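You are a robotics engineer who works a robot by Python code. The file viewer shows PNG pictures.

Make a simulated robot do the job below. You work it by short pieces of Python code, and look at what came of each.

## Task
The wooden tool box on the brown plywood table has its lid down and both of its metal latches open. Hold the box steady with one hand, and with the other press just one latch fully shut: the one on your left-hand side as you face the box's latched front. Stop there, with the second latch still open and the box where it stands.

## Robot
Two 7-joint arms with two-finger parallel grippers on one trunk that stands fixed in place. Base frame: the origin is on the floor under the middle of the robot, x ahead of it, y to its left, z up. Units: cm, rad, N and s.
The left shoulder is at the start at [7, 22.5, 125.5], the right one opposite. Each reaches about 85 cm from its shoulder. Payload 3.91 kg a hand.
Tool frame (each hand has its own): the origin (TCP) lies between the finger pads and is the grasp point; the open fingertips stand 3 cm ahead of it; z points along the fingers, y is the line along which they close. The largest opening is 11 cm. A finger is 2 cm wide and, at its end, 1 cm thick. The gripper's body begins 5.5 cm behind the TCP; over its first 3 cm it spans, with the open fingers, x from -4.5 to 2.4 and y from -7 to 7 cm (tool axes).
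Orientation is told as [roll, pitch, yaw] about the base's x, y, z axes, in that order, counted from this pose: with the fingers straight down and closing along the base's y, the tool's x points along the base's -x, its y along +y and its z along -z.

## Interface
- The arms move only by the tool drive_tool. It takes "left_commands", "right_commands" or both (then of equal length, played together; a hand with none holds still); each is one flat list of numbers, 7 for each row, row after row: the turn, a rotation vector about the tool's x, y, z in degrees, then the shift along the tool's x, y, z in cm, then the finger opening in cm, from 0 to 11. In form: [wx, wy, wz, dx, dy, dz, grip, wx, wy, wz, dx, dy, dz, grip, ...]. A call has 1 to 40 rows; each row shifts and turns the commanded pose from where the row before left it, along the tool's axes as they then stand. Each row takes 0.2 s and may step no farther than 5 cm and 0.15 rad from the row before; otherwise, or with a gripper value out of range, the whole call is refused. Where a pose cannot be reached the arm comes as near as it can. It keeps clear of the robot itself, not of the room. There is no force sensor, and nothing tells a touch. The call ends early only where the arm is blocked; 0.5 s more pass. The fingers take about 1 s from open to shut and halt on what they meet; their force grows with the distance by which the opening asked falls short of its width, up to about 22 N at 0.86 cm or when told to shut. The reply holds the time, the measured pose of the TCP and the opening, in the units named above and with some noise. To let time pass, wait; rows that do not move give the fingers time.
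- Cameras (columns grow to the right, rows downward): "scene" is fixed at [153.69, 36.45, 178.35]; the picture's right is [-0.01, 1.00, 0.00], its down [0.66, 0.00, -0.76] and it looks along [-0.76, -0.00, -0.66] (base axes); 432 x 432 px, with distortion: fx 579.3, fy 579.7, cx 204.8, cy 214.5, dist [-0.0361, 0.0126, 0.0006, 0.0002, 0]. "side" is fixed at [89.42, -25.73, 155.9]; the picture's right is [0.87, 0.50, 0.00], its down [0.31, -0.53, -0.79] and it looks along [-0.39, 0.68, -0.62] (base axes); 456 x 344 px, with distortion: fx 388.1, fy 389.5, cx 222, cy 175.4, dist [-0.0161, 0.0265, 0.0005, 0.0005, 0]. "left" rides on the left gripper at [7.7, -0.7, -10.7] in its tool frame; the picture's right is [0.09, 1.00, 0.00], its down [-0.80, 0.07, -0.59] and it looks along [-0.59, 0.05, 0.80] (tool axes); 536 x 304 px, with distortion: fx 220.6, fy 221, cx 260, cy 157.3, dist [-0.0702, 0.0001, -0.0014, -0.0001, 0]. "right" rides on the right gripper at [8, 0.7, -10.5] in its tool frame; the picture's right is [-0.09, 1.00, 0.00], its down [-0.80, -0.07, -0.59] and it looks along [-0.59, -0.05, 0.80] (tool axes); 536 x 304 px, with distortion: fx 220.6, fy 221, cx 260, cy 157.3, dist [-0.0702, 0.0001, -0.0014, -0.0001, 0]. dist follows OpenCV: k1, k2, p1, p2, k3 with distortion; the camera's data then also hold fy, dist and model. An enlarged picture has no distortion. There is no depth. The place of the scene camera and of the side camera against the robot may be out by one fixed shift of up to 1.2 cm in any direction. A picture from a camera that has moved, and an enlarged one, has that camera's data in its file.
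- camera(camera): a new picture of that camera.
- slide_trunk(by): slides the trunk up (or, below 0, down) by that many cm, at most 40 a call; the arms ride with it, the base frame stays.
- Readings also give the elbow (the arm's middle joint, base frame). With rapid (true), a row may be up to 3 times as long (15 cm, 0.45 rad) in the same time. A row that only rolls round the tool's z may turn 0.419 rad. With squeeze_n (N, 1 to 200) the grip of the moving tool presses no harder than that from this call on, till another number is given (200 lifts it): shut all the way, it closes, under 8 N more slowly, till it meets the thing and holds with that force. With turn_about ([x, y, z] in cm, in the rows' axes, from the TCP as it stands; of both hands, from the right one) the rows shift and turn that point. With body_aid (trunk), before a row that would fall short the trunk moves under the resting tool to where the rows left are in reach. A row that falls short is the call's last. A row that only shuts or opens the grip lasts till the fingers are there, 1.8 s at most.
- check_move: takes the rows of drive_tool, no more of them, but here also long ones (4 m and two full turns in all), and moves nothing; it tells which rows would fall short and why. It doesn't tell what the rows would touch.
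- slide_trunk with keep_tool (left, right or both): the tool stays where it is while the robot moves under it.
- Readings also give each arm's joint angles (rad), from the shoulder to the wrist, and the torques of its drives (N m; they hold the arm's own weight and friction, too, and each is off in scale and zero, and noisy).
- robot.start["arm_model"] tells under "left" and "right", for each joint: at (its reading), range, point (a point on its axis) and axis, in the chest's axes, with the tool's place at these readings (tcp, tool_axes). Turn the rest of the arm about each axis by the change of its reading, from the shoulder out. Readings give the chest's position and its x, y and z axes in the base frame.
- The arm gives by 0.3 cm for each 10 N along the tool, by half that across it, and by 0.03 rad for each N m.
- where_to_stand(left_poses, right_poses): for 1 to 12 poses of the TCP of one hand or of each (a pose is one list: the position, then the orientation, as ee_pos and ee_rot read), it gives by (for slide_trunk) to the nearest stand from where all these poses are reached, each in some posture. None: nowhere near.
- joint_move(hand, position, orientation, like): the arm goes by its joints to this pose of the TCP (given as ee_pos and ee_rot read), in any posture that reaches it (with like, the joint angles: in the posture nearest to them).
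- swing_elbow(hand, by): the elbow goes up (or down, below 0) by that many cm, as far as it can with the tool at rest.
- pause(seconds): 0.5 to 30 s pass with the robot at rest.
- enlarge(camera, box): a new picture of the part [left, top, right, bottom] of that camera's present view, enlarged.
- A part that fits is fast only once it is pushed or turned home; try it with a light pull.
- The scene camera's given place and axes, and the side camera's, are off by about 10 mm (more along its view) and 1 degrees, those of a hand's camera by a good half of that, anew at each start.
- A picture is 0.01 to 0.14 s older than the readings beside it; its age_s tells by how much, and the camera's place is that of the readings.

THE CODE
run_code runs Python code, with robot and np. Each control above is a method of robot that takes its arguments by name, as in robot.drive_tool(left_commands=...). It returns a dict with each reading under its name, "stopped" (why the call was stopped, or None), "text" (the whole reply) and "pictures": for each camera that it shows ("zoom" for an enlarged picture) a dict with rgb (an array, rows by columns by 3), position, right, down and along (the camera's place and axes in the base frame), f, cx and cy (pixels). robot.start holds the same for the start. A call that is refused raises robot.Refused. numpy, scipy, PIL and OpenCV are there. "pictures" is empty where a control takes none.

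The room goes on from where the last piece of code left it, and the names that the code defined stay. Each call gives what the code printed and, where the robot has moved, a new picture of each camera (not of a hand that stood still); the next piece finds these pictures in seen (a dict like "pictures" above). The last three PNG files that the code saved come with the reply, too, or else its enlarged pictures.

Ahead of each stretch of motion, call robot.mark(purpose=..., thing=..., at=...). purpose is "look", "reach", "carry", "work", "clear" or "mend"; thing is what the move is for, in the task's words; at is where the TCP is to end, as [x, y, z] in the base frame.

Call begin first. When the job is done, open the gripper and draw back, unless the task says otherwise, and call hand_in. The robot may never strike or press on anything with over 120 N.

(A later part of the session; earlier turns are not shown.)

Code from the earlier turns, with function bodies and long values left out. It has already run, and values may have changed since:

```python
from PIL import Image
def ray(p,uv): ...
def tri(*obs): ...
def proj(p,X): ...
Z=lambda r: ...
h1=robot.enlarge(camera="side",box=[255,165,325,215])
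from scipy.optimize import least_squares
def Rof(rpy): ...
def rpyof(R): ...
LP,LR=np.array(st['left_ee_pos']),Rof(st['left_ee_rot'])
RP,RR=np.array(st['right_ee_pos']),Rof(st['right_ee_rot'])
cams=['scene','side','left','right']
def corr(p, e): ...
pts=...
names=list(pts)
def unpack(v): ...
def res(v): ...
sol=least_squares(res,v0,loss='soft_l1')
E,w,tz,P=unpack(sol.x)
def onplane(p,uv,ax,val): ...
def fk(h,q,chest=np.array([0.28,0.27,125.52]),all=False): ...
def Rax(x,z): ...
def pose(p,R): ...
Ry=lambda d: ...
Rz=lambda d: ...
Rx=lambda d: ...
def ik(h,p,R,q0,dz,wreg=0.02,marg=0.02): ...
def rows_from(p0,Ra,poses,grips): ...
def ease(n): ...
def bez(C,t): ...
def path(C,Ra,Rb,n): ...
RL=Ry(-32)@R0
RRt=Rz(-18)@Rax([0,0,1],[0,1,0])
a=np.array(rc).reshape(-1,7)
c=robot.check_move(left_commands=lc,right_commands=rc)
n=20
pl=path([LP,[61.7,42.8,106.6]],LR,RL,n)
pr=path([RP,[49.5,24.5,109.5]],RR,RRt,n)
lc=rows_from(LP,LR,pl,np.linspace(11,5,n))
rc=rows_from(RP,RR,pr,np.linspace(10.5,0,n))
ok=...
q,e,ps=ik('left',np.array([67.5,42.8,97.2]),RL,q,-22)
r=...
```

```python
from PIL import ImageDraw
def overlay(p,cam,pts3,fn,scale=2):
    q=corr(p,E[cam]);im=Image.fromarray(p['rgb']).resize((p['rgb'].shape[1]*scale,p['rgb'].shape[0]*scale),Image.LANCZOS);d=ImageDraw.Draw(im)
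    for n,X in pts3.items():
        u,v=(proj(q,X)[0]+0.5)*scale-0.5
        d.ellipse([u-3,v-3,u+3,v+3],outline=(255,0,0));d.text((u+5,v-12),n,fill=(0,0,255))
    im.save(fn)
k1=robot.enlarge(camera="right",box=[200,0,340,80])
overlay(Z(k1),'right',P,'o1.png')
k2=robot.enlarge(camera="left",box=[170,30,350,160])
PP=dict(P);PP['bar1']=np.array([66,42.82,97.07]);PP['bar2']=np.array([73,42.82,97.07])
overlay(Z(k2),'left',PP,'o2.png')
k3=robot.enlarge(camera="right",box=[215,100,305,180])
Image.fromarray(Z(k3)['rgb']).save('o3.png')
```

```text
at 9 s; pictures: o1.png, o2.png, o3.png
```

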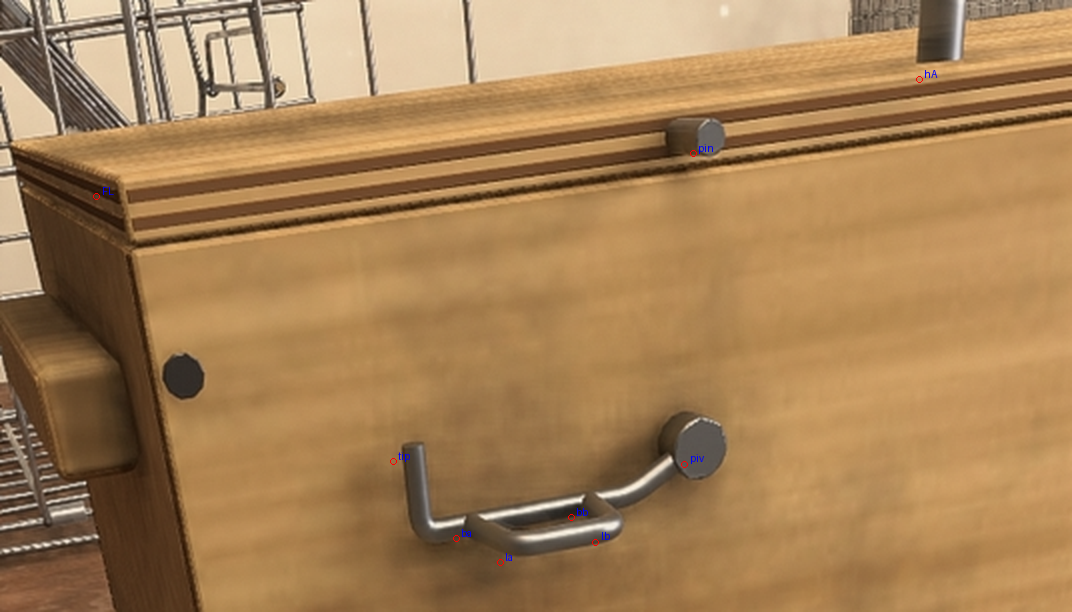

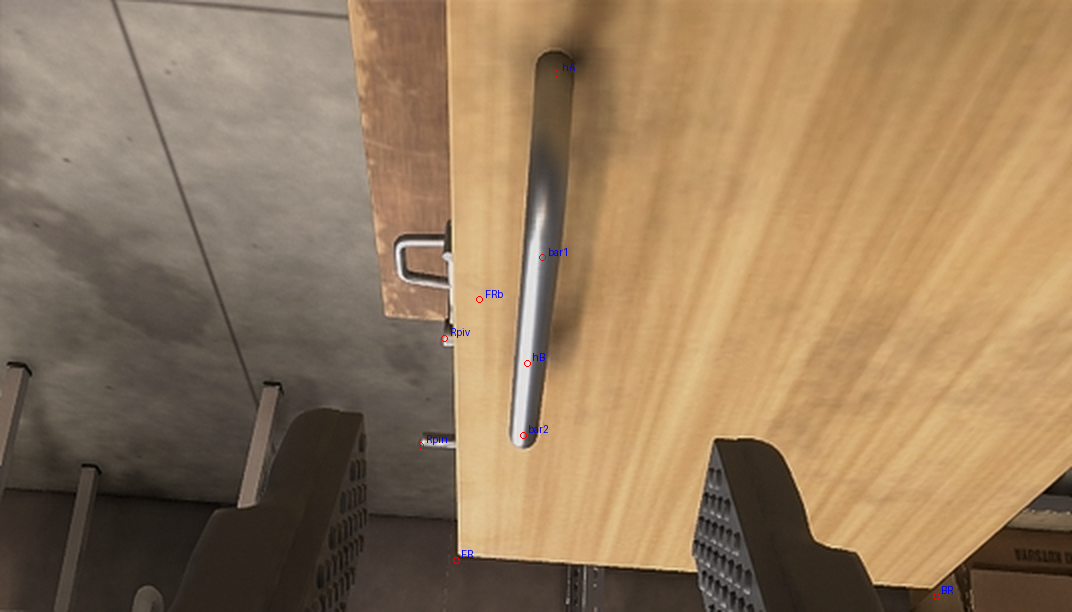

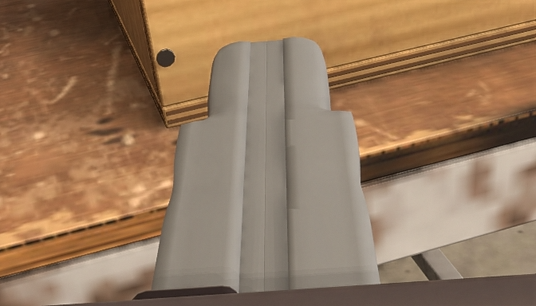

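```python
for n,uv in dict(FL=(60,89),pin=(355,68),piv=(351,224),tip=(207,222),la=(260,270),lb=(307,262),hA=(470,29),ba=(236,261),bb=(295,251)).items(): pts[n].append(('right',k1,uv))
for n,uv in dict(FR=(229,277.5),BR=(466,294),Rpin=(211,220),hA=(277,34)).items(): pts[n].append(('left',k2,uv))
sol=least_squares(res,sol.x,loss='soft_l1')
E,w,tz,P=unpack(sol.x)
print(w,tz,np.abs(res(sol.x)).max(),np.sqrt(np.mean(res(sol.x)**2)))
for c in cams: print(c,E[c].round(3))
for n in names: print(n,P[n].round(2))
print('bar',onplane(corr(Z(h1),E['side']),(230,163),1,P['hA'][1]))
RP2,RR2=np.array(r['right_ee_pos']),Rof(r['right_ee_rot'])
def tipmodel(p,R):
    return {f'{a}{b}':p+R@[a*w,b*1.0,3] for a in(-1,1) for b in (-1,0,1)}
m1=robot.enlarge(camera="scene",box=[115,180,187,252]);overlay(Z(m1),'scene',tipmodel(RP2,RR2),'o1.png')
m2=robot.enlarge(camera="side",box=[140,205,216,262]);overlay(Z(m2),'side',tipmodel(RP2,RR2),'o2.png')
overlay(Z(k3),'right',tipmodel(RP2,RR2),'o3.png')
```

```text
0.9535289951949042 3.0013049747874994 2.3162618269204436 0.6313274641377224
scene [ 0.305  1.567 -0.394  0.008  0.004  0.009]
side [ 0.159  0.266  0.079 -0.005  0.009 -0.002]
left [ 0.352 -0.658  0.505 -0.016 -0.013  0.002]
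right [-0.272  0.587 -0.418 -0.009  0.003 -0.004]
FL [49.87 40.52 93.83]
BL [49.53 61.24 93.85]
BR [89.56 61.46 93.86]
FR [89.58 40.55 93.86]
FRb [89.6  40.55 80.32]
FLb [49.89 40.53 80.33]
piv [58.73 39.72 88.99]
pin [58.68 39.35 93.47]
tip [53.67 39.96 89.75]
la [54.85 38.25 88.4 ]
lb [56.49 38.26 88.41]
ba [54.61 39.96 88.39]
bb [56.73 39.98 88.38]
Rpiv [80.65 39.78 88.99]
Rpin [80.61 39.37 93.47]
hA [64.62 42.74 93.88]
hB [74.63 42.73 93.88]
bar [69.476565   42.73552933 97.1534332 ]
at 9 s; pictures: o1.png, o2.png, o3.png
```

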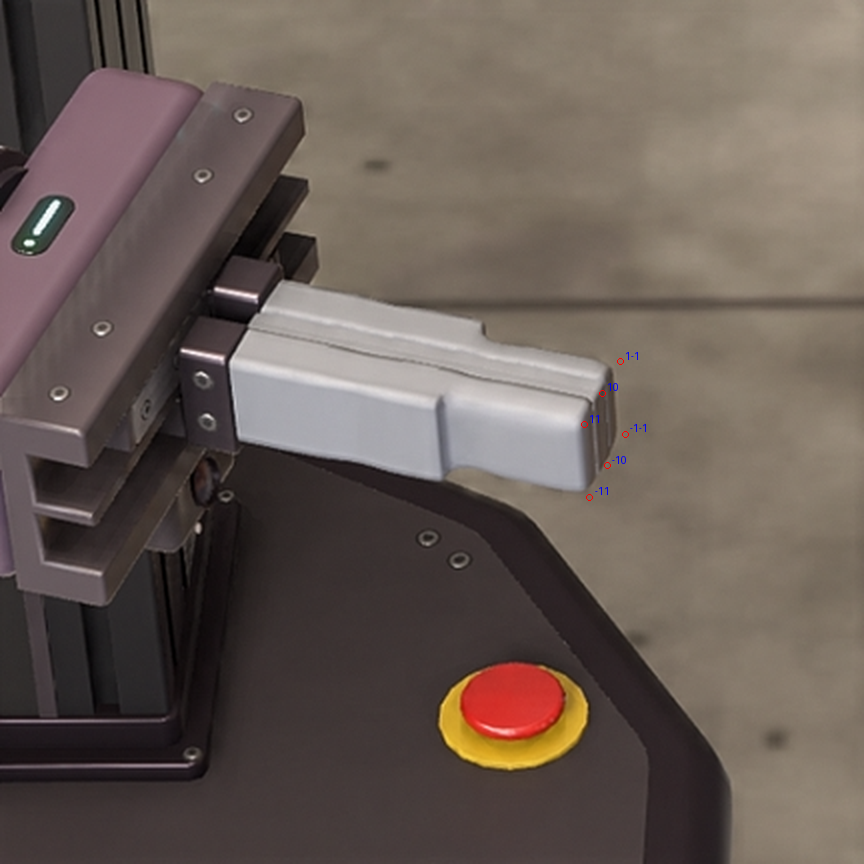

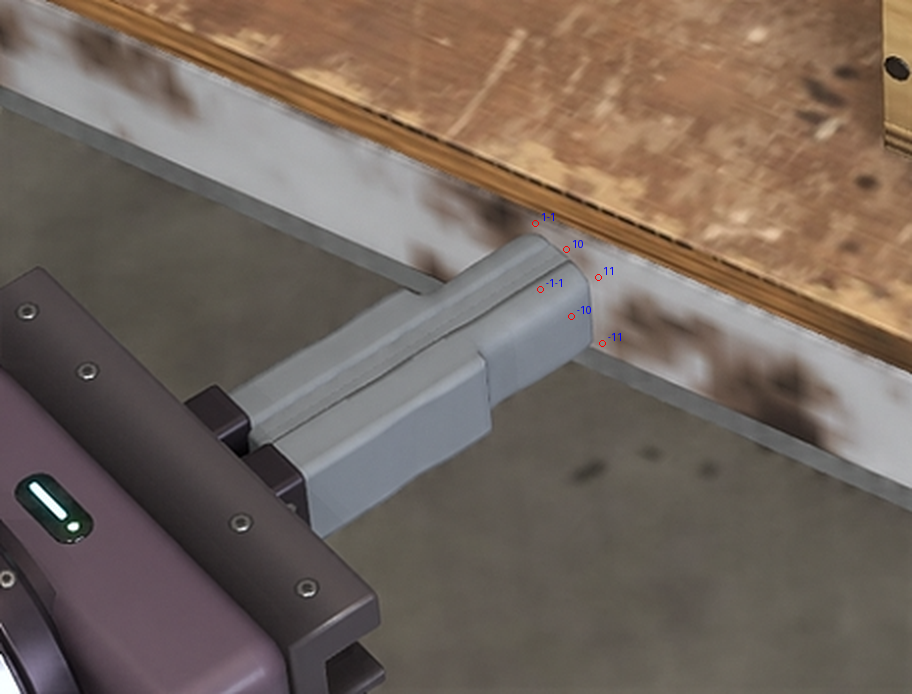

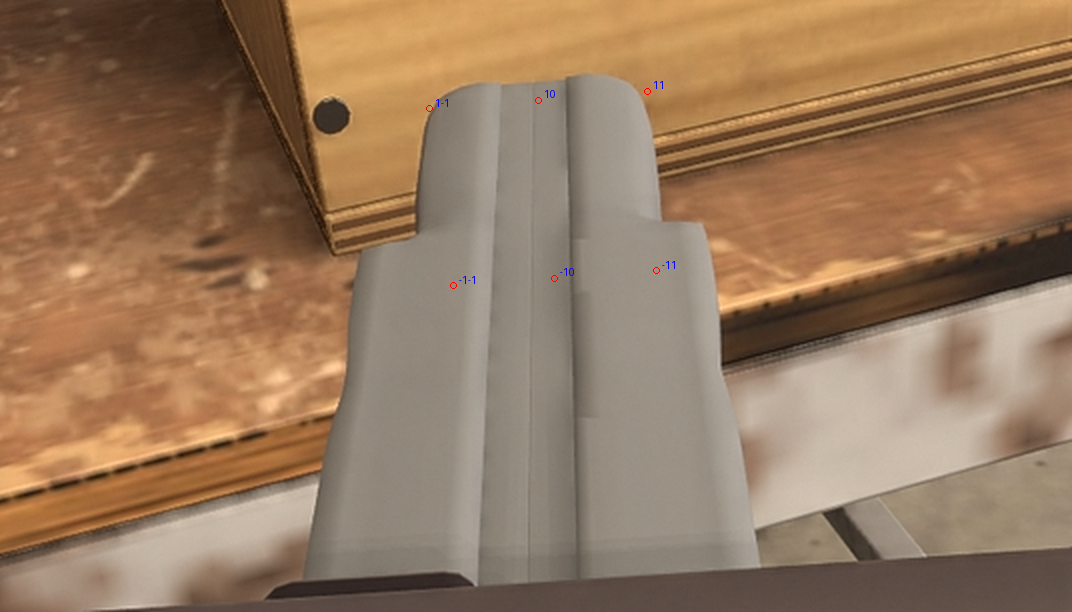

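```python
def cur(r,h): return np.array(r[h+'_ee_pos']),Rof(r[h+'_ee_rot'])
lp,lR=cur(r,'left');rp,rR=cur(r,'right')
Lg=np.array([68.5,42.74,97.3])
T0=np.array([55.05,39.6,86.35]);Rg=T0-3*RRt[:,2]
n=12
pl=path([lp,Lg],lR,RL,n)
pr=path([rp,Rg-5*RRt[:,2],Rg],rR,RRt,n)
lc=rows_from(lp,lR,pl,np.linspace(5,3.5,n));rc=rows_from(rp,rR,pr,[0]*n)
c=robot.check_move(left_commands=lc,right_commands=rc);print(c['text'],Rg)
if 'every row is in reach' in c['text']:
    robot.mark(purpose="reach",thing="wooden tool box (lid handle, to hold it steady)",at=[float(a) for a in Lg])
    r=robot.drive_tool(left_commands=lc,right_commands=rc);print(r['text'])
    m1=robot.enlarge(camera="scene",box=[190,195,272,277])
    m2=robot.enlarge(camera="side",box=[205,150,325,240])
```

```text
every row is in reach [54.12294902 36.74683045 86.35      ]
clock: 11.9
left_ee_pos: [68.64, 42.65, 97.14]
left_ee_rot: [0.008, -0.555, -0.004]
left_width: 3.49
left_joint angles: [-0.728, 2.473, 0.473, 1.175, -0.757, 0.52, 2.173]
left_joint torques: [17.52, 7.74, 6.02, -5.57, 0.85, -0.39, 0.02]
left_elbow: [24.52, 40.42, 120.12]
right_ee_pos: [54.17, 36.77, 86.29]
right_ee_rot: [1.191, 1.569, -0.695]
right_width: 0.0
right_joint angles: [1.098, -0.218, -1.47, 0.974, 0.056, 0.101, -2.073]
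right_joint torques: [16.48, -5.0, 6.62, 5.31, 1.72, 0.42, -0.17]
right_elbow: [32.8, -14.16, 90.7]
left joints allow a turn about the tool's z of: [5.236, -1.222]
right joints allow a turn about the tool's z of: [0.873, -1.745]
trunk travel left (down, up): [-53.0, 41.0]
chest position: [0.52, 0.29, 103.55]
chest axes: [[1.0, 0.0, -0.0048], [0.0, 1.0, -0.0026], [0.0048, 0.0026, 1.0]]
at 12 s; pictures: scene, right, left, side, 079_zoom.png, 080_zoom.png
```

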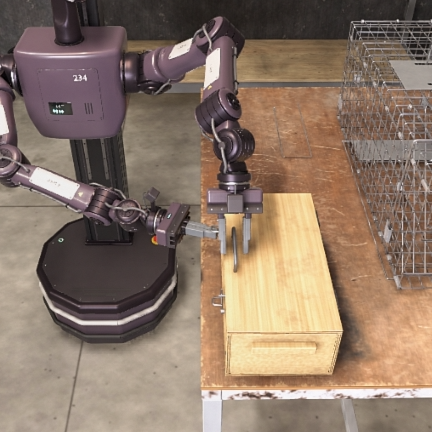

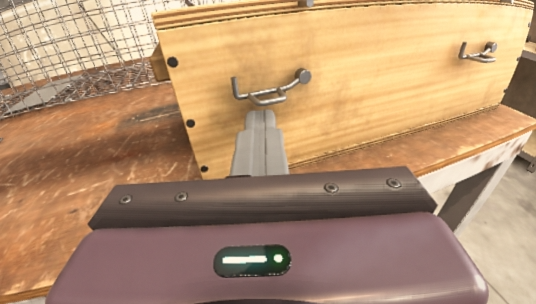

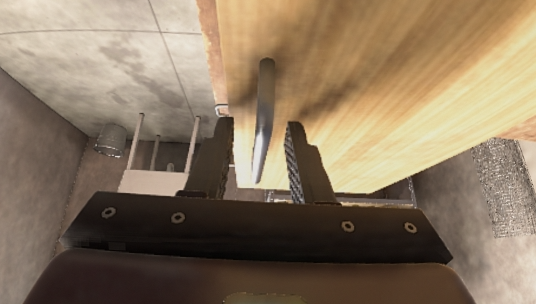

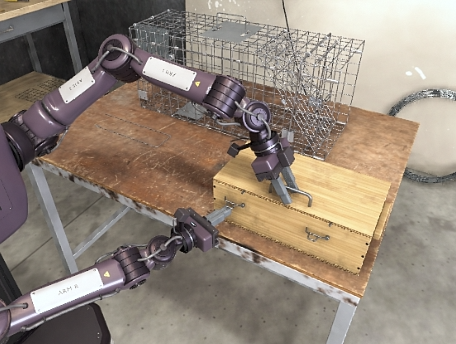

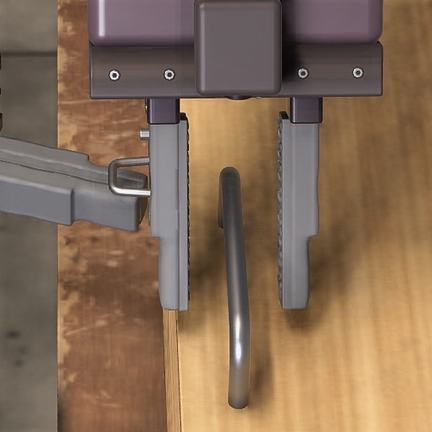

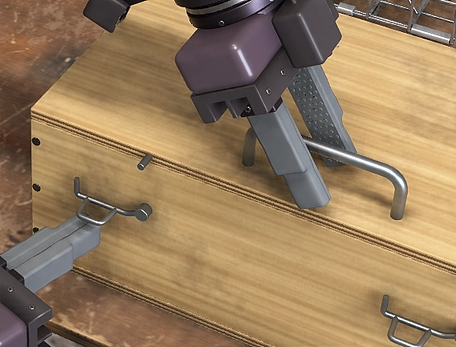

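```python
robot.mark(purpose="reach",thing="wooden tool box (grip the lid handle to hold it steady)",at=[68.6,42.7,97.2])
r=robot.drive_tool(left_commands=[0,0,0,0,0,0,0]);print(r['text'])
m1=robot.enlarge(camera="scene",box=[190,195,272,277])
m3=robot.enlarge(camera="right",box=[200,50,340,130])
rp,rR=cur(r,'right')
overlay(Z(m3),'right',{**{k:P[k] for k in('piv','tip','la','lb','ba','bb')},**tipmodel(rp,rR)},'o1.png')
Image.fromarray(Z(m1)['rgb']).save('o2.png')
```

```text
clock: 12.8
left_ee_pos: [68.65, 42.67, 97.12]
left_ee_rot: [0.007, -0.563, -0.003]
left_width: 0.77
left_joint angles: [-0.724, 2.466, 0.475, 1.183, -0.752, 0.51, 2.175]
left_joint torques: [16.76, 8.5, 6.19, -5.73, 0.85, -0.23, 0.0]
left_elbow: [24.15, 40.5, 120.62]
right_ee_pos: [54.16, 36.76, 86.27]
right_ee_rot: [1.059, 1.568, -0.829]
right_width: 0.0
right_joint angles: [1.098, -0.218, -1.47, 0.974, 0.056, 0.101, -2.073]
right_joint torques: [16.39, -5.57, 6.51, 5.11, 1.76, 0.49, -0.19]
right_elbow: [32.8, -14.16, 90.7]
left joints allow a turn about the tool's z of: [5.236, -1.222]
trunk travel left (down, up): [-53.0, 41.0]
chest position: [0.51, 0.29, 103.56]
chest axes: [[1.0, 0.0, -0.0047], [0.0, 1.0, -0.0026], [0.0047, 0.0026, 1.0]]
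at 13 s; pictures: scene, right, left, side, o1.png, o2.png
```

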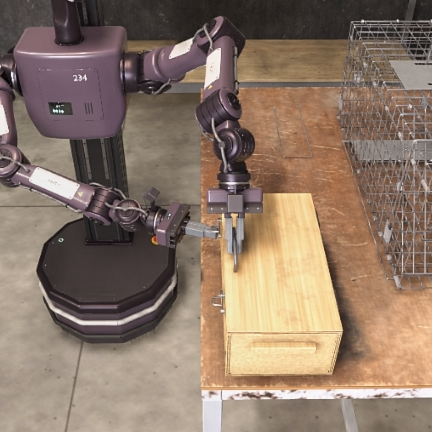

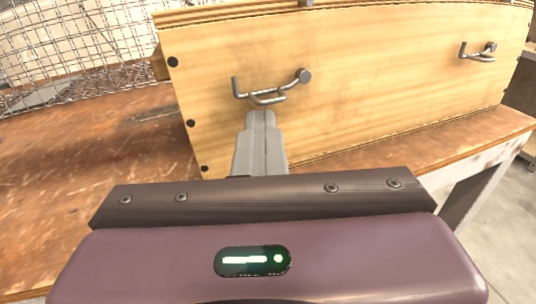

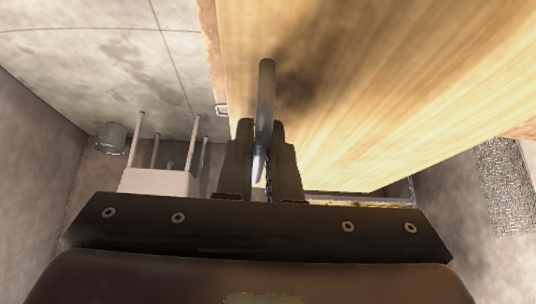

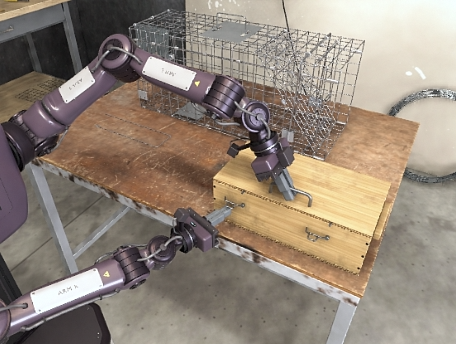

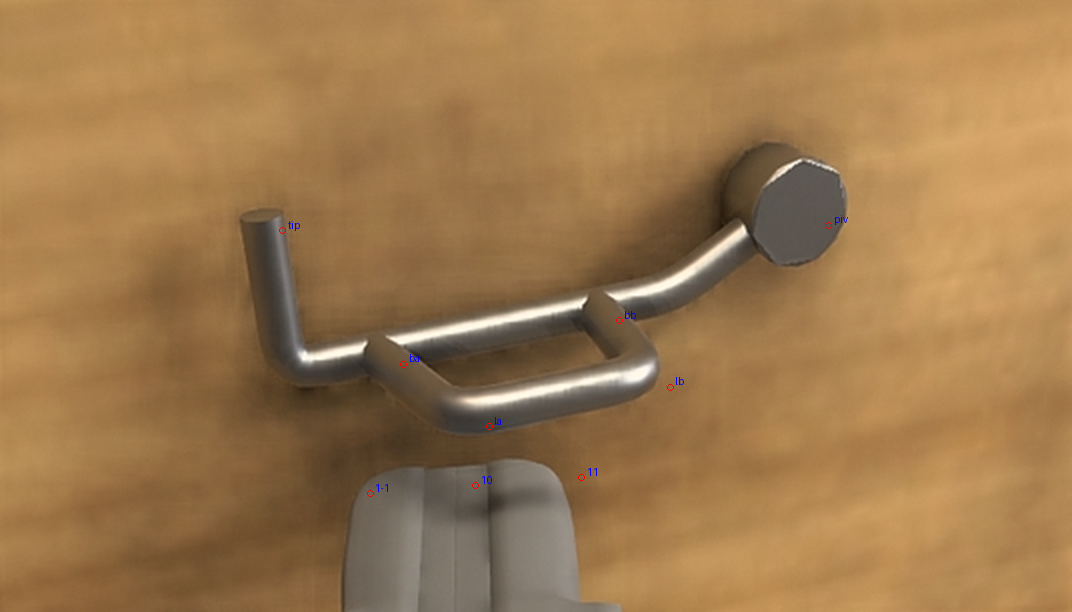

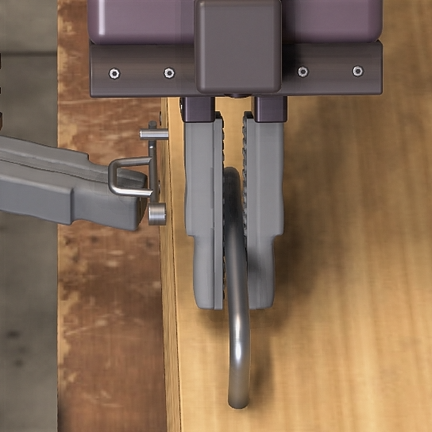

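```python
piv=P['piv'].copy()
def Ttip(th):
    t=np.radians(th);u=np.array([-np.cos(t),0,np.sin(t)]);nn=np.array([np.sin(t),0,np.cos(t)])
    s=np.clip((th-40)/50,0,1);rr=3.05+1.2*s*s
    C=piv+rr*u-0.79*nn
    T=C-np.array([0.61+0.12*s,0,0.95]);T[1]=39.6
    return T
ths=90*ease(15)
poses=[(Ttip(0)-[0,0,0.55]-3*RRt[:,2],RRt),(Ttip(0)-3*RRt[:,2],RRt)]+[(Ttip(t)-3*RRt[:,2],RRt) for t in ths]
print(np.array([p for p,_ in poses]).round(2))
rp,rR=cur(r,'right')
rc=rows_from(rp,rR,poses,[0]*len(poses))
c=robot.check_move(right_commands=rc);print(c['text'])
if 'every row is in reach' in c['text']:
    robot.mark(purpose="work",thing="left latch",at=[float(a) for a in poses[-1][0]])
    r=robot.drive_tool(right_commands=rc);print(r['text'])
    m1=robot.enlarge(camera="scene",box=[190,195,262,267])
    m2=robot.enlarge(camera="side",box=[205,170,281,227])
    m3=robot.enlarge(camera="right",box=[200,70,340,180])
```

```text
[[54.15 36.75 86.7 ]
 [54.15 36.75 87.25]
 [54.1  36.75 87.44]
 [54.07 36.75 87.69]
 [54.05 36.75 87.99]
 [54.06 36.75 88.33]
 [54.12 36.75 88.7 ]
 [54.22 36.75 89.08]
 [54.38 36.75 89.46]
 [54.55 36.75 89.84]
 [54.73 36.75 90.24]
 [54.95 36.75 90.64]
 [55.2  36.75 91.05]
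 [55.47 36.75 91.43]
 [55.76 36.75 91.78]
 [56.04 36.75 92.07]
 [56.29 36.75 92.29]]
every row is in reach
clock: 16.6
left_ee_pos: [68.65, 42.67, 97.12]
left_ee_rot: [0.007, -0.563, -0.003]
left_width: 0.77
left_joint angles: [-0.724, 2.466, 0.475, 1.183, -0.752, 0.51, 2.175]
left_joint torques: [17.03, 7.95, 6.28, -5.36, 0.86, -0.05, 0.01]
left_elbow: [24.15, 40.5, 120.62]
right_ee_pos: [56.22, 36.63, 91.97]
right_ee_rot: [0.192, 1.564, -1.691]
right_width: 0.0
right_joint angles: [1.21, -0.22, -1.405, 0.974, -0.037, 0.084, -2.005]
right_joint torques: [19.53, -4.33, 8.99, 3.83, 2.79, 0.24, -0.15]
right_elbow: [34.1, -13.92, 93.57]
right joints allow a turn about the tool's z of: [1.047, -1.92]
trunk travel left (down, up): [-53.0, 41.0]
chest position: [0.51, 0.29, 103.55]
chest axes: [[1.0, 0.0, -0.0046], [0.0, 1.0, -0.0026], [0.0046, 0.0026, 1.0]]
at 17 s; pictures: scene, right, side, 088_zoom.png, 089_zoom.png, 090_zoom.png
```

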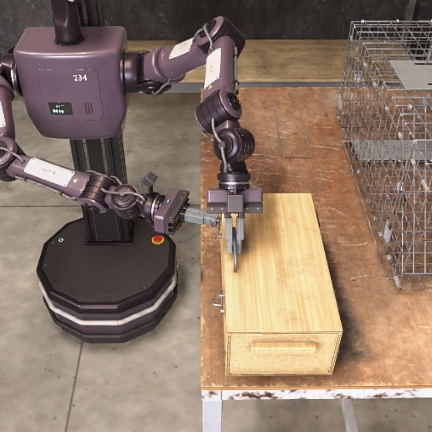

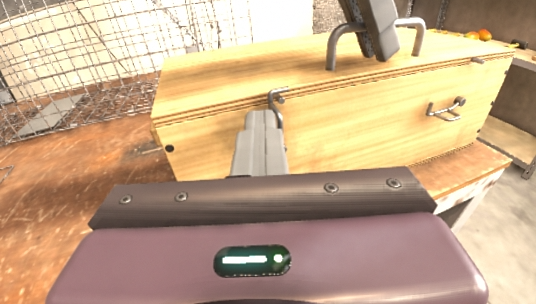

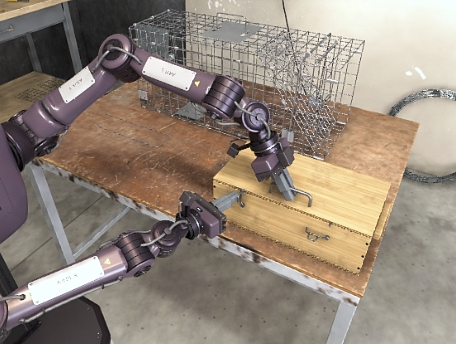

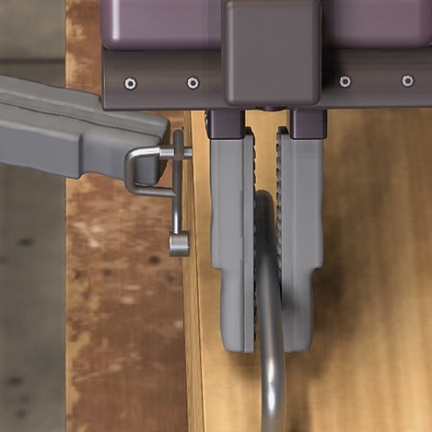

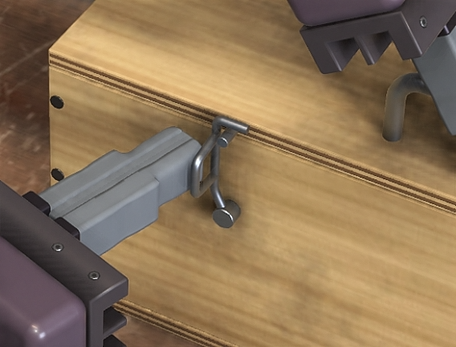

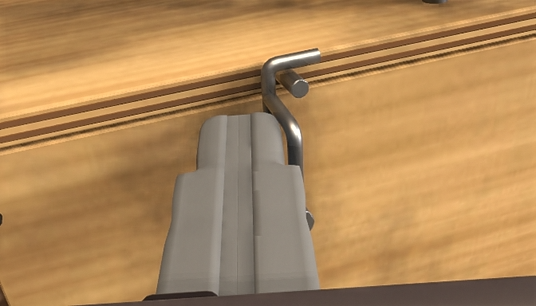

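```python
def hookpts(th):
    Rr=Ry(th);return {k:piv+Rr@(P[k]-piv) for k in('tip','la','lb','ba','bb')}
n1=robot.enlarge(camera="right",box=[250,78,310,118])
n2=robot.enlarge(camera="side",box=[222,180,262,212])
hp={**hookpts(90),'pin':P['pin'],'piv':P['piv']}
overlay(Z(n1),'right',hp,'o1.png');overlay(Z(m2),'side',hp,'o2.png');overlay(Z(m1),'scene',hp,'o3.png')
for nm,rr_,cam,uv in (('side',m2,'side',(247,130)),('right',m3,'right',(319,55))):
    X=onplane(corr(Z(rr_),E[cam]),uv,1,P['tip'][1]);print(nm,X.round(2))
print(onplane(corr(Z(m2),E['side']),(224,143),1,P['pin'][1]),onplane(corr(Z(m3),E['right']),(300,89),1,P['pin'][1]),hp)
```

```text
side [59.47 39.96 94.02]
right [59.47 39.96 94.3 ]
[58.75713265 39.34535774 93.47614786] [58.68109768 39.34535774 93.78097714] {'tip': array([59.49818756, 39.96320047, 94.04992075]), 'la': array([58.14920159, 38.24714503, 92.87692751]), 'lb': array([58.15419751, 38.25994155, 91.23559689]), 'ba': array([58.13112144, 39.9619967 , 93.11297432]), 'bb': array([58.12555228, 39.98070816, 90.99324472]), 'pin': array([58.68022915, 39.34535774, 93.47221606]), 'piv': array([58.73483707, 39.71910805, 88.98933435])}
at 17 s; pictures: o1.png, o2.png, o3.png
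```

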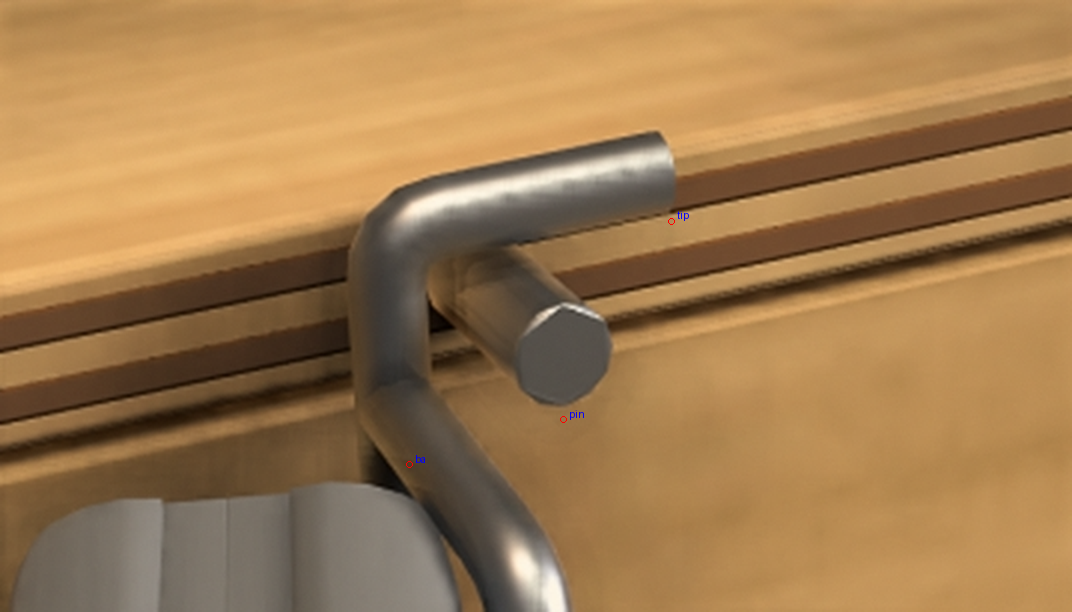

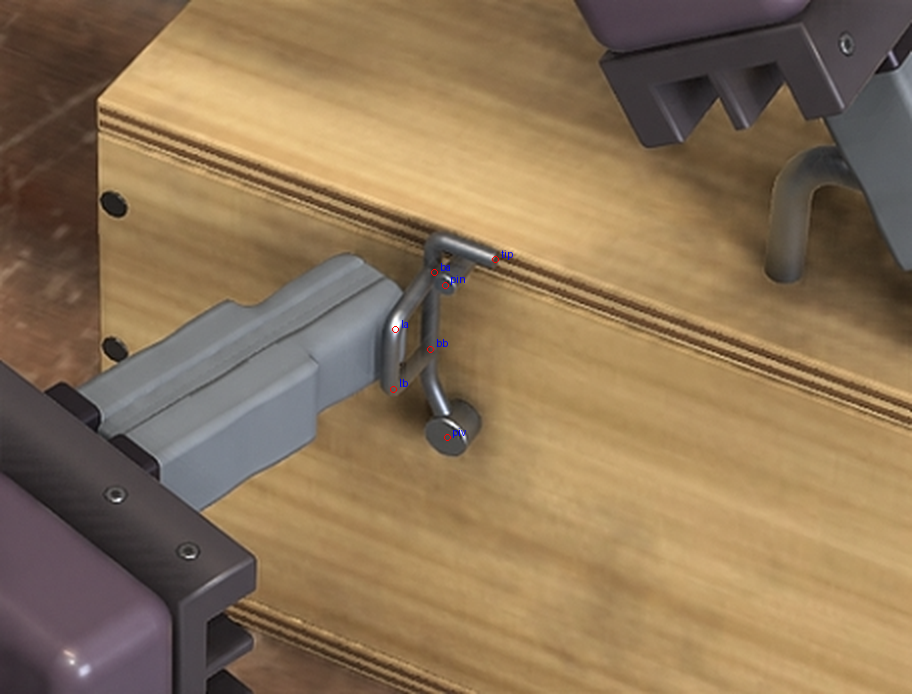

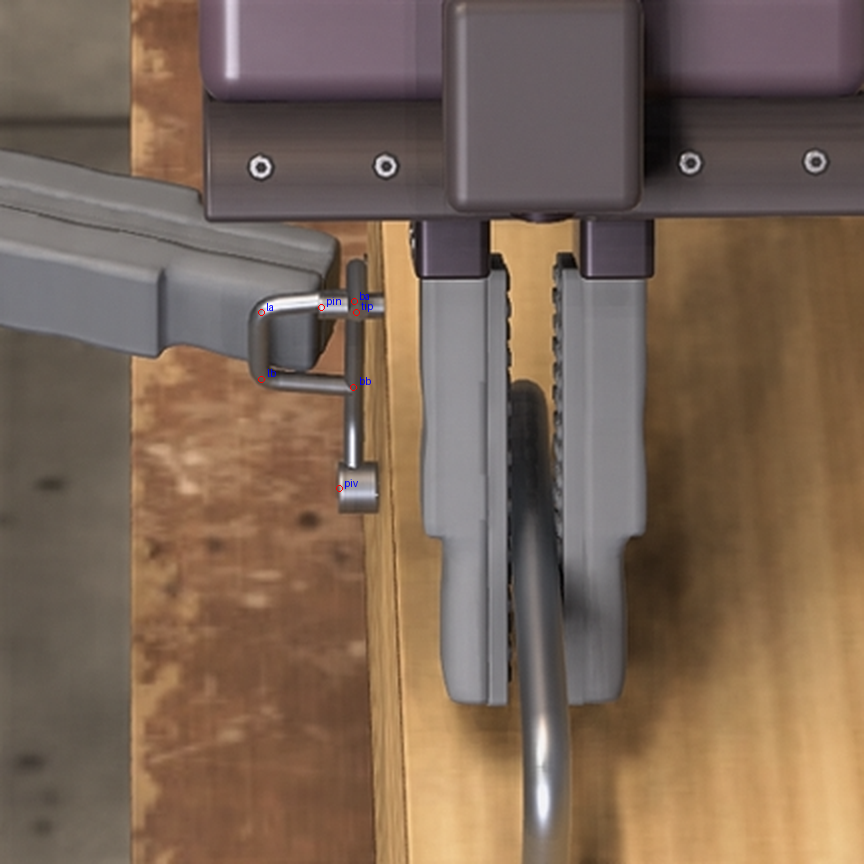

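```python
rp,rR=cur(r,'right')
d=RRt.T@np.array([0.125,0,0])
robot.mark(purpose="work",thing="left latch",at=[float(a) for a in rp+[0.25,0,0]])
r=robot.drive_tool(right_commands=[0,0,0,*map(float,d),0]*2);print(r['text'])
n3=robot.enlarge(camera="right",box=[250,78,310,118])
m2b=robot.enlarge(camera="side",box=[205,170,281,227])
m1b=robot.enlarge(camera="scene",box=[190,195,262,267])
overlay(Z(n3),'right',hp,'o1.png');overlay(Z(m2b),'side',hp,'o2.png');overlay(Z(m1b),'scene',hp,'o3.png')
```

```text
clock: 17.3
left_ee_pos: [68.65, 42.67, 97.12]
left_ee_rot: [0.007, -0.563, -0.003]
left_width: 0.77
left_joint angles: [-0.726, 2.468, 0.475, 1.182, -0.752, 0.511, 2.175]
left_joint torques: [17.01, 8.55, 6.24, -6.03, 0.79, -0.03, 0.06]
left_elbow: [24.35, 40.21, 120.33]
right_ee_pos: [56.26, 36.82, 92.05]
right_ee_rot: [0.3, 1.565, -1.58]
right_width: 0.0
right_joint angles: [1.213, -0.222, -1.405, 0.967, -0.04, 0.093, -2.004]
right_joint torques: [19.92, -3.44, 9.56, 2.84, 3.17, -0.12, -0.13]
right_elbow: [33.63, -14.18, 93.71]
right joints allow a turn about the tool's z of: [1.047, -1.92]
trunk travel left (down, up): [-53.0, 41.0]
chest position: [0.47, 0.27, 103.55]
chest axes: [[1.0, 0.0, -0.0043], [0.0, 1.0, -0.0024], [0.0043, 0.0024, 1.0]]
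at 17 s; pictures: scene, right, side, o1.png, o2.png, o3.png
```

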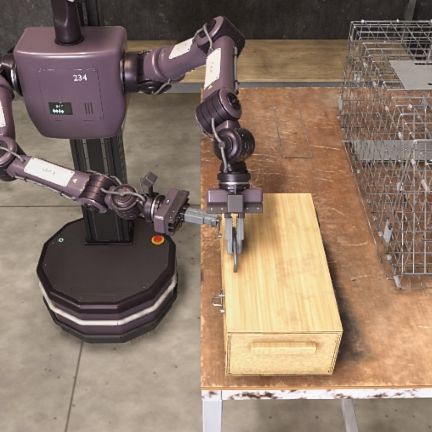

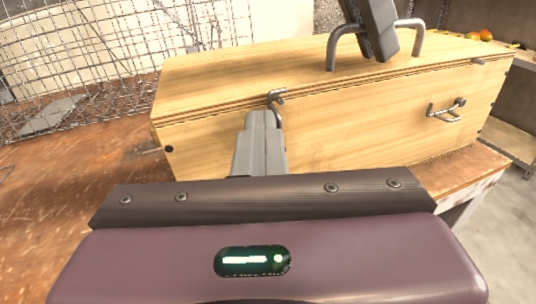

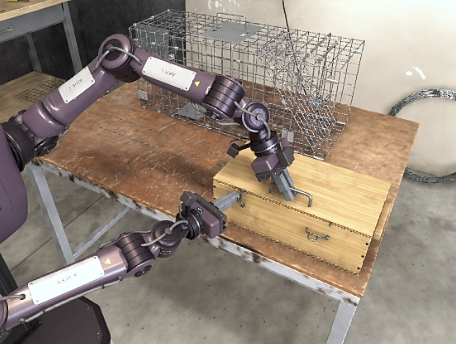

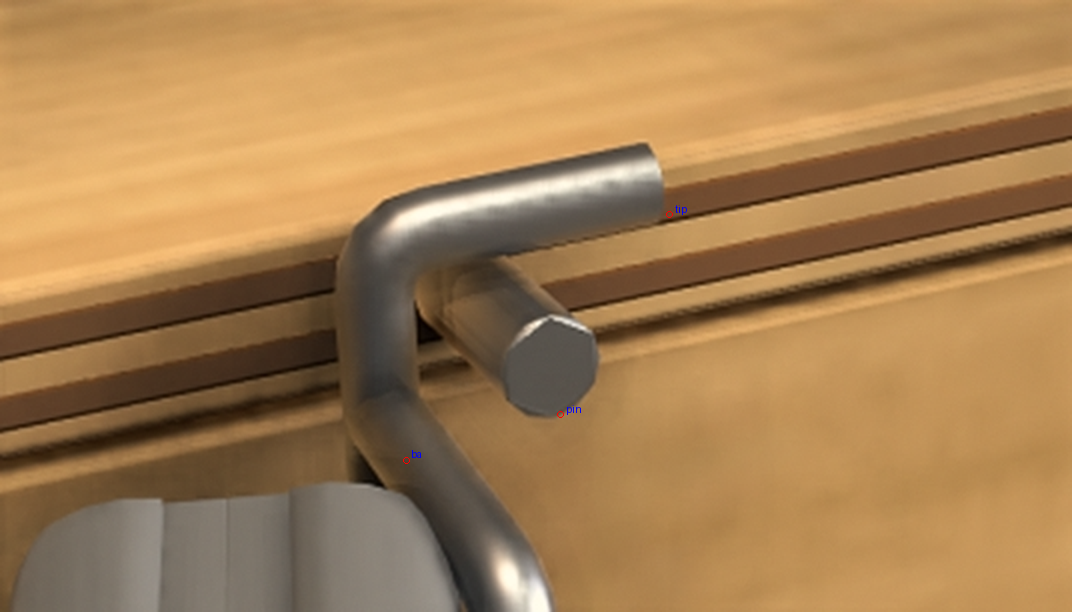

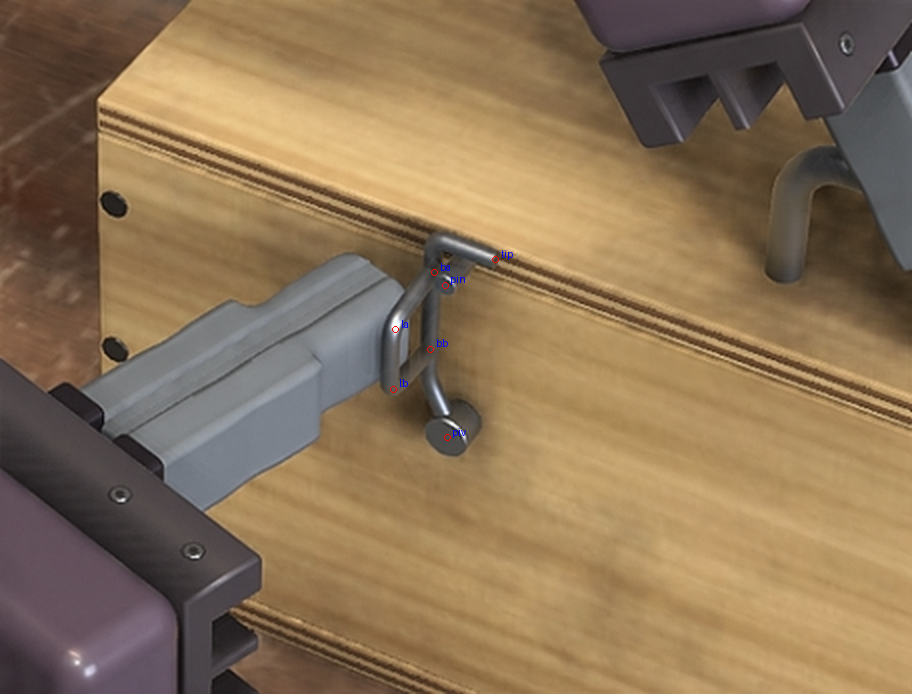

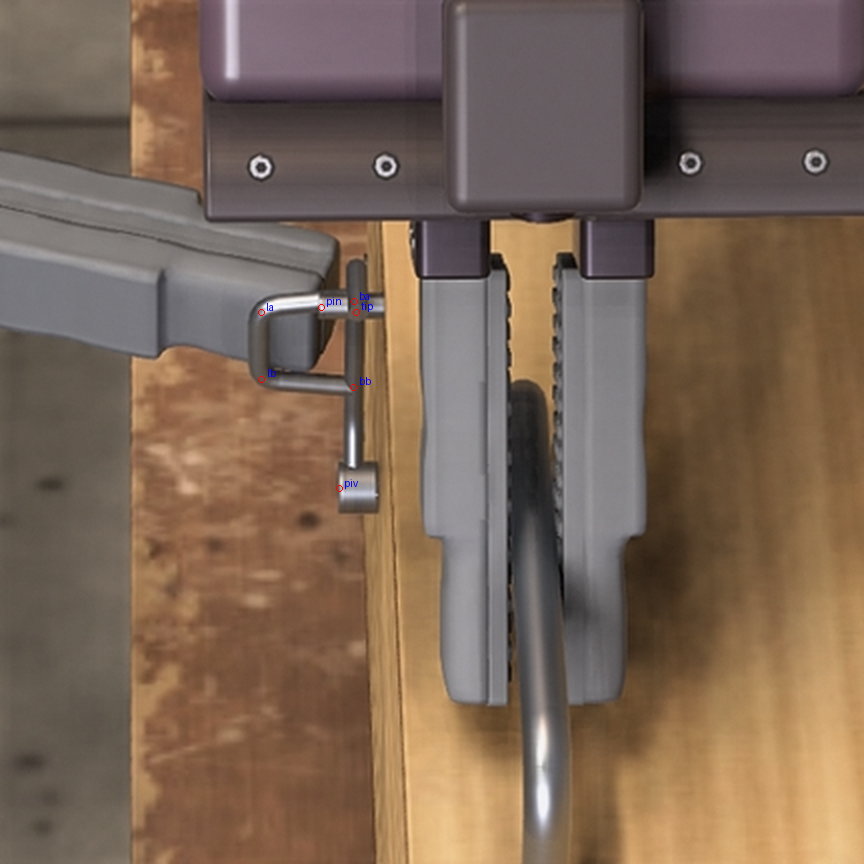

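```python
rp,rR=cur(r,'right')
end=rp+np.array([-5.5,-12,0])
C=[rp,rp+[-2.5,-2.2,-0.3],end]
ts=[0.06,0.15,0.28,0.43,0.58,0.72,0.84,0.94,1.0]
poses=[(bez(C,t),rR) for t in ts]
rc=rows_from(rp,rR,poses,[0,0,0,0,1.5,3.5,5.5,7,8])
robot.mark(purpose="clear",thing="left latch",at=[float(a) for a in end])
r=robot.drive_tool(right_commands=rc);print(r['text'])
m2c=robot.enlarge(camera="side",box=[205,170,281,227])
m3c=robot.enlarge(camera="right",box=[220,30,360,130])
overlay(Z(m2c),'side',hp,'o2.png');Image.fromarray(Z(m3c)['rgb']).save('o3.png')
```

```text
clock: 20.1
left_ee_pos: [68.65, 42.66, 97.12]
left_ee_rot: [0.007, -0.563, -0.005]
left_width: 0.77
left_joint angles: [-0.726, 2.466, 0.475, 1.182, -0.752, 0.511, 2.173]
left_joint torques: [17.26, 8.03, 6.09, -5.26, 0.85, -0.13, 0.02]
left_elbow: [24.46, 40.64, 120.21]
right_ee_pos: [51.02, 24.68, 92.09]
right_ee_rot: [-1.491, 1.567, 2.906]
right_width: 7.95
right_joint angles: [1.127, 0.25, -1.407, 1.613, -0.028, -0.08, -1.998]
right_joint torques: [16.79, -3.19, 8.83, 4.64, 1.7, 0.51, -0.15]
right_elbow: [33.68, -28.01, 91.31]
right joints allow a turn about the tool's z of: [3.142, -1.92]
trunk travel left (down, up): [-53.0, 41.0]
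chest position: [0.44, 0.16, 103.6]
chest axes: [[1.0, 0.0, -0.0046], [0.0, 1.0, -0.0019], [0.0046, 0.0019, 1.0]]
at 20 s; pictures: scene, right, side, o2.png, o3.png
```

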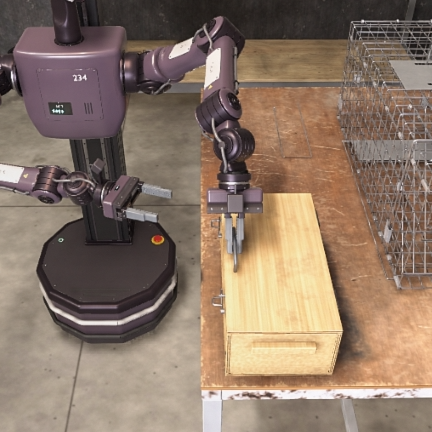

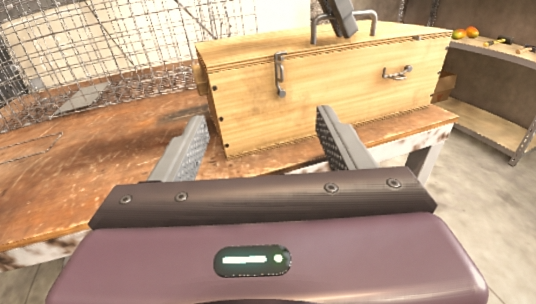

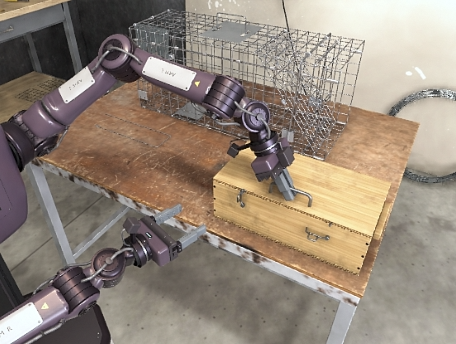

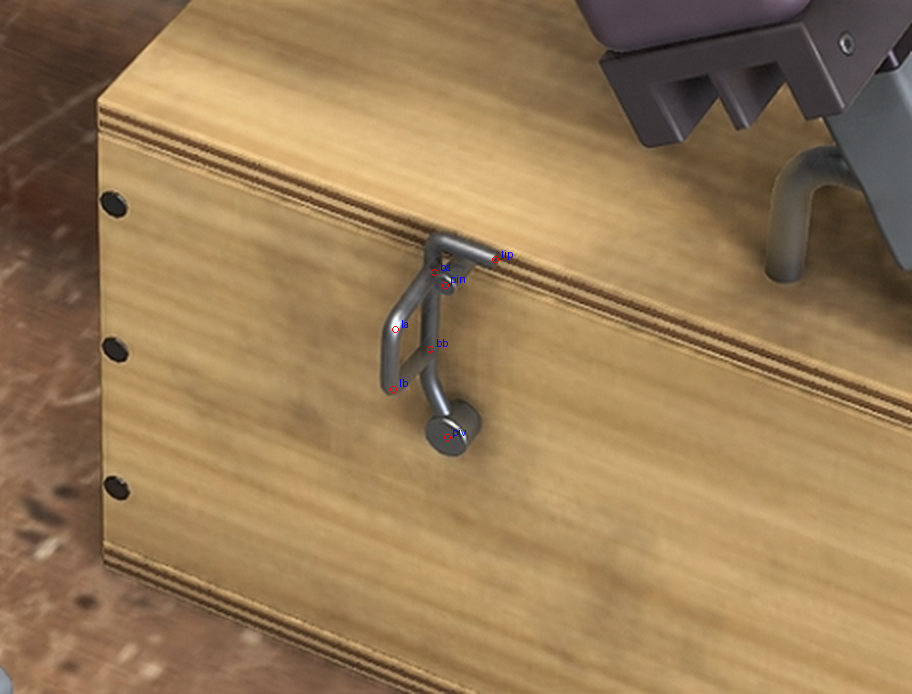

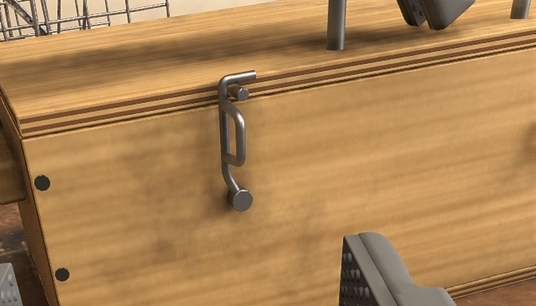

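```python
lp,lR=cur(r,'left')
steps=[0.6,1.3,1.9,2.3,2.3,1.9,1.2,0.5]
lc=[0,0,0,0,0,0,4.0]
for s,g in zip(steps,[4.5,5,5.5,6,7,8,8,8]): lc+=[0,0,0,0,0,-s,g]
c=robot.check_move(left_commands=lc);print(c['text'])
if 'every row is in reach' in c['text']:
    robot.mark(purpose="clear",thing="wooden tool box",at=[float(a) for a in lp-12*lR[:,2]])
    r=robot.drive_tool(left_commands=lc);print(r['text'])
    f1=robot.enlarge(camera="side",box=[200,130,400,280])
    overlay(Z(f1),'side',{**{k:P[k] for k in('FL','BL','BR','FR','FRb','Rpiv')},'tip':hp['tip']},'o1.png')
    f2=robot.enlarge(camera="right",box=[190,10,460,130]);Image.fromarray(Z(f2)['rgb']).save('o2.png')
    f3=robot.enlarge(camera="side",box=[205,170,281,227]);overlay(Z(f3),'side',hp,'o3.png')
```

```text
every row is in reach
clock: 23.0
left_ee_pos: [62.19, 42.69, 107.37]
left_ee_rot: [-0.001, -0.562, 0.0]
left_width: 7.99
left_joint angles: [-0.429, 2.429, 0.466, 1.285, -0.997, 0.595, 2.077]
left_joint torques: [13.6, 10.13, 6.17, -5.77, 0.92, -0.2, 0.04]
left_elbow: [18.39, 41.56, 123.91]
right_ee_pos: [51.01, 24.68, 92.1]
right_ee_rot: [-1.548, 1.568, 2.847]
right_width: 7.95
right_joint angles: [1.129, 0.248, -1.407, 1.613, -0.028, -0.079, -1.998]
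right_joint torques: [16.24, -2.8, 8.66, 4.87, 1.83, 0.39, -0.19]
right_elbow: [33.68, -28.01, 91.31]
left joints allow a turn about the tool's z of: [5.236, -1.047]
trunk travel left (down, up): [-53.0, 41.0]
chest position: [0.41, 0.15, 103.6]
chest axes: [[1.0, 0.0, -0.0043], [0.0, 1.0, -0.0018], [0.0043, 0.0018, 1.0]]
at 23 s; pictures: scene, right, left, side, o1.png, o2.png, o3.png
```

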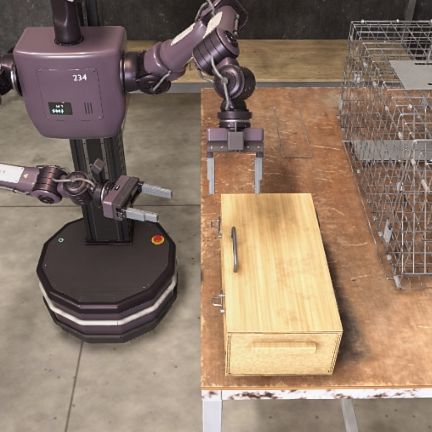

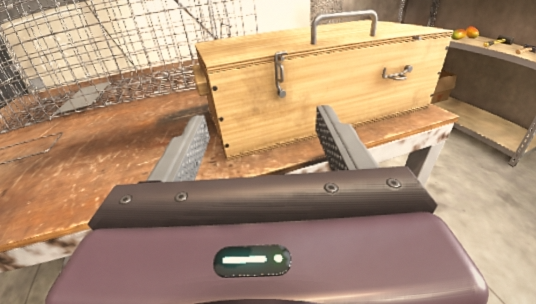

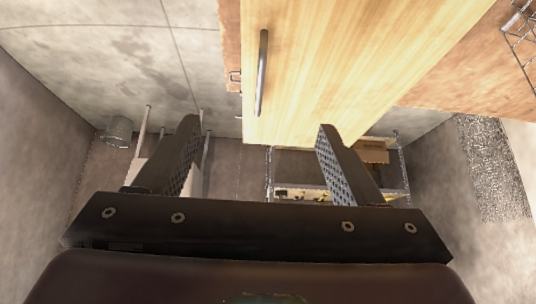

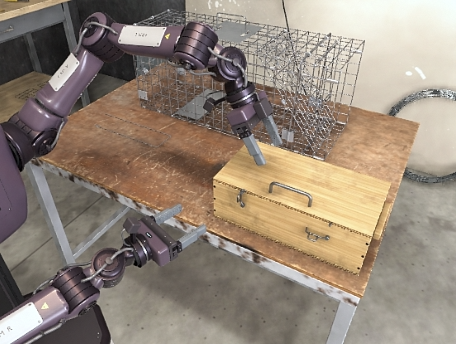

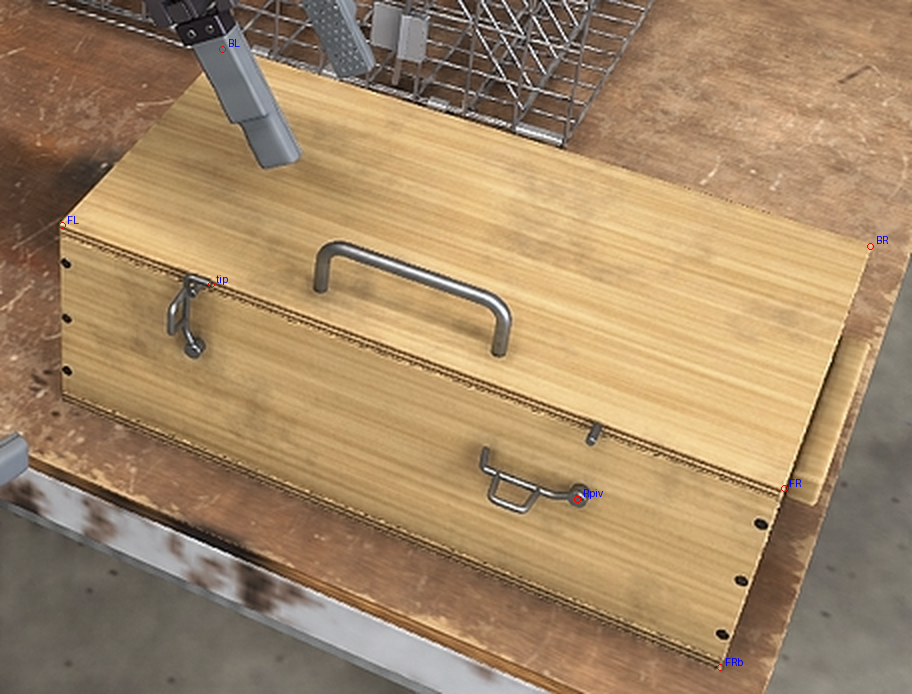

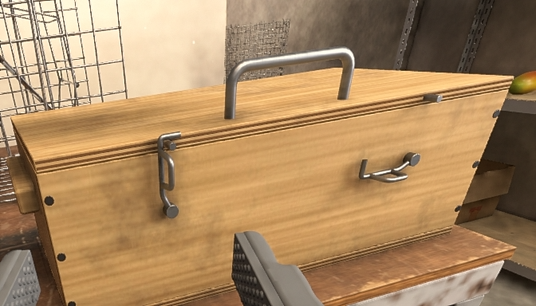

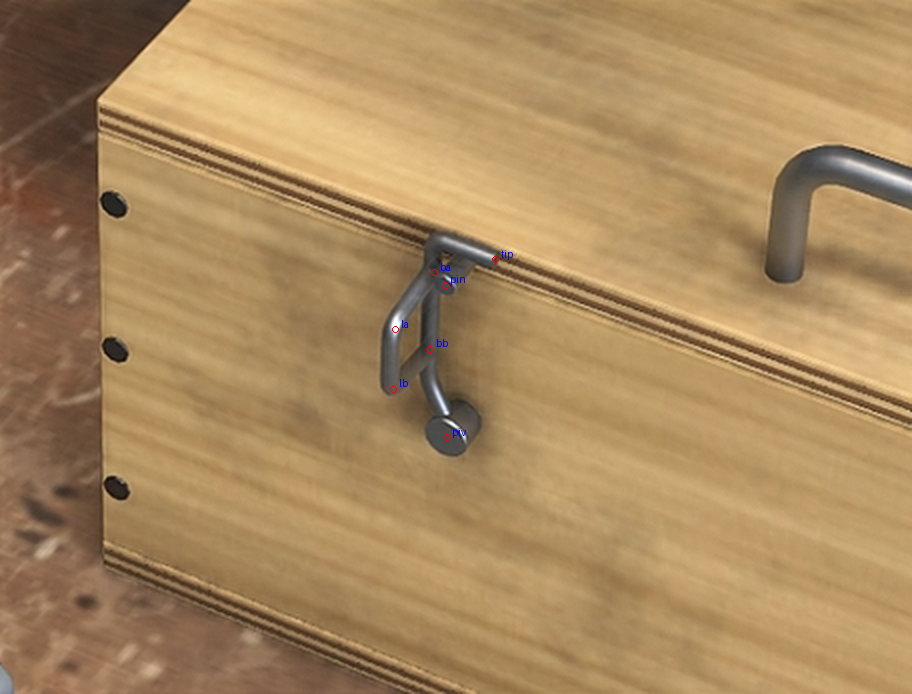

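Request:
hand_in()

```text
Handed in.
```

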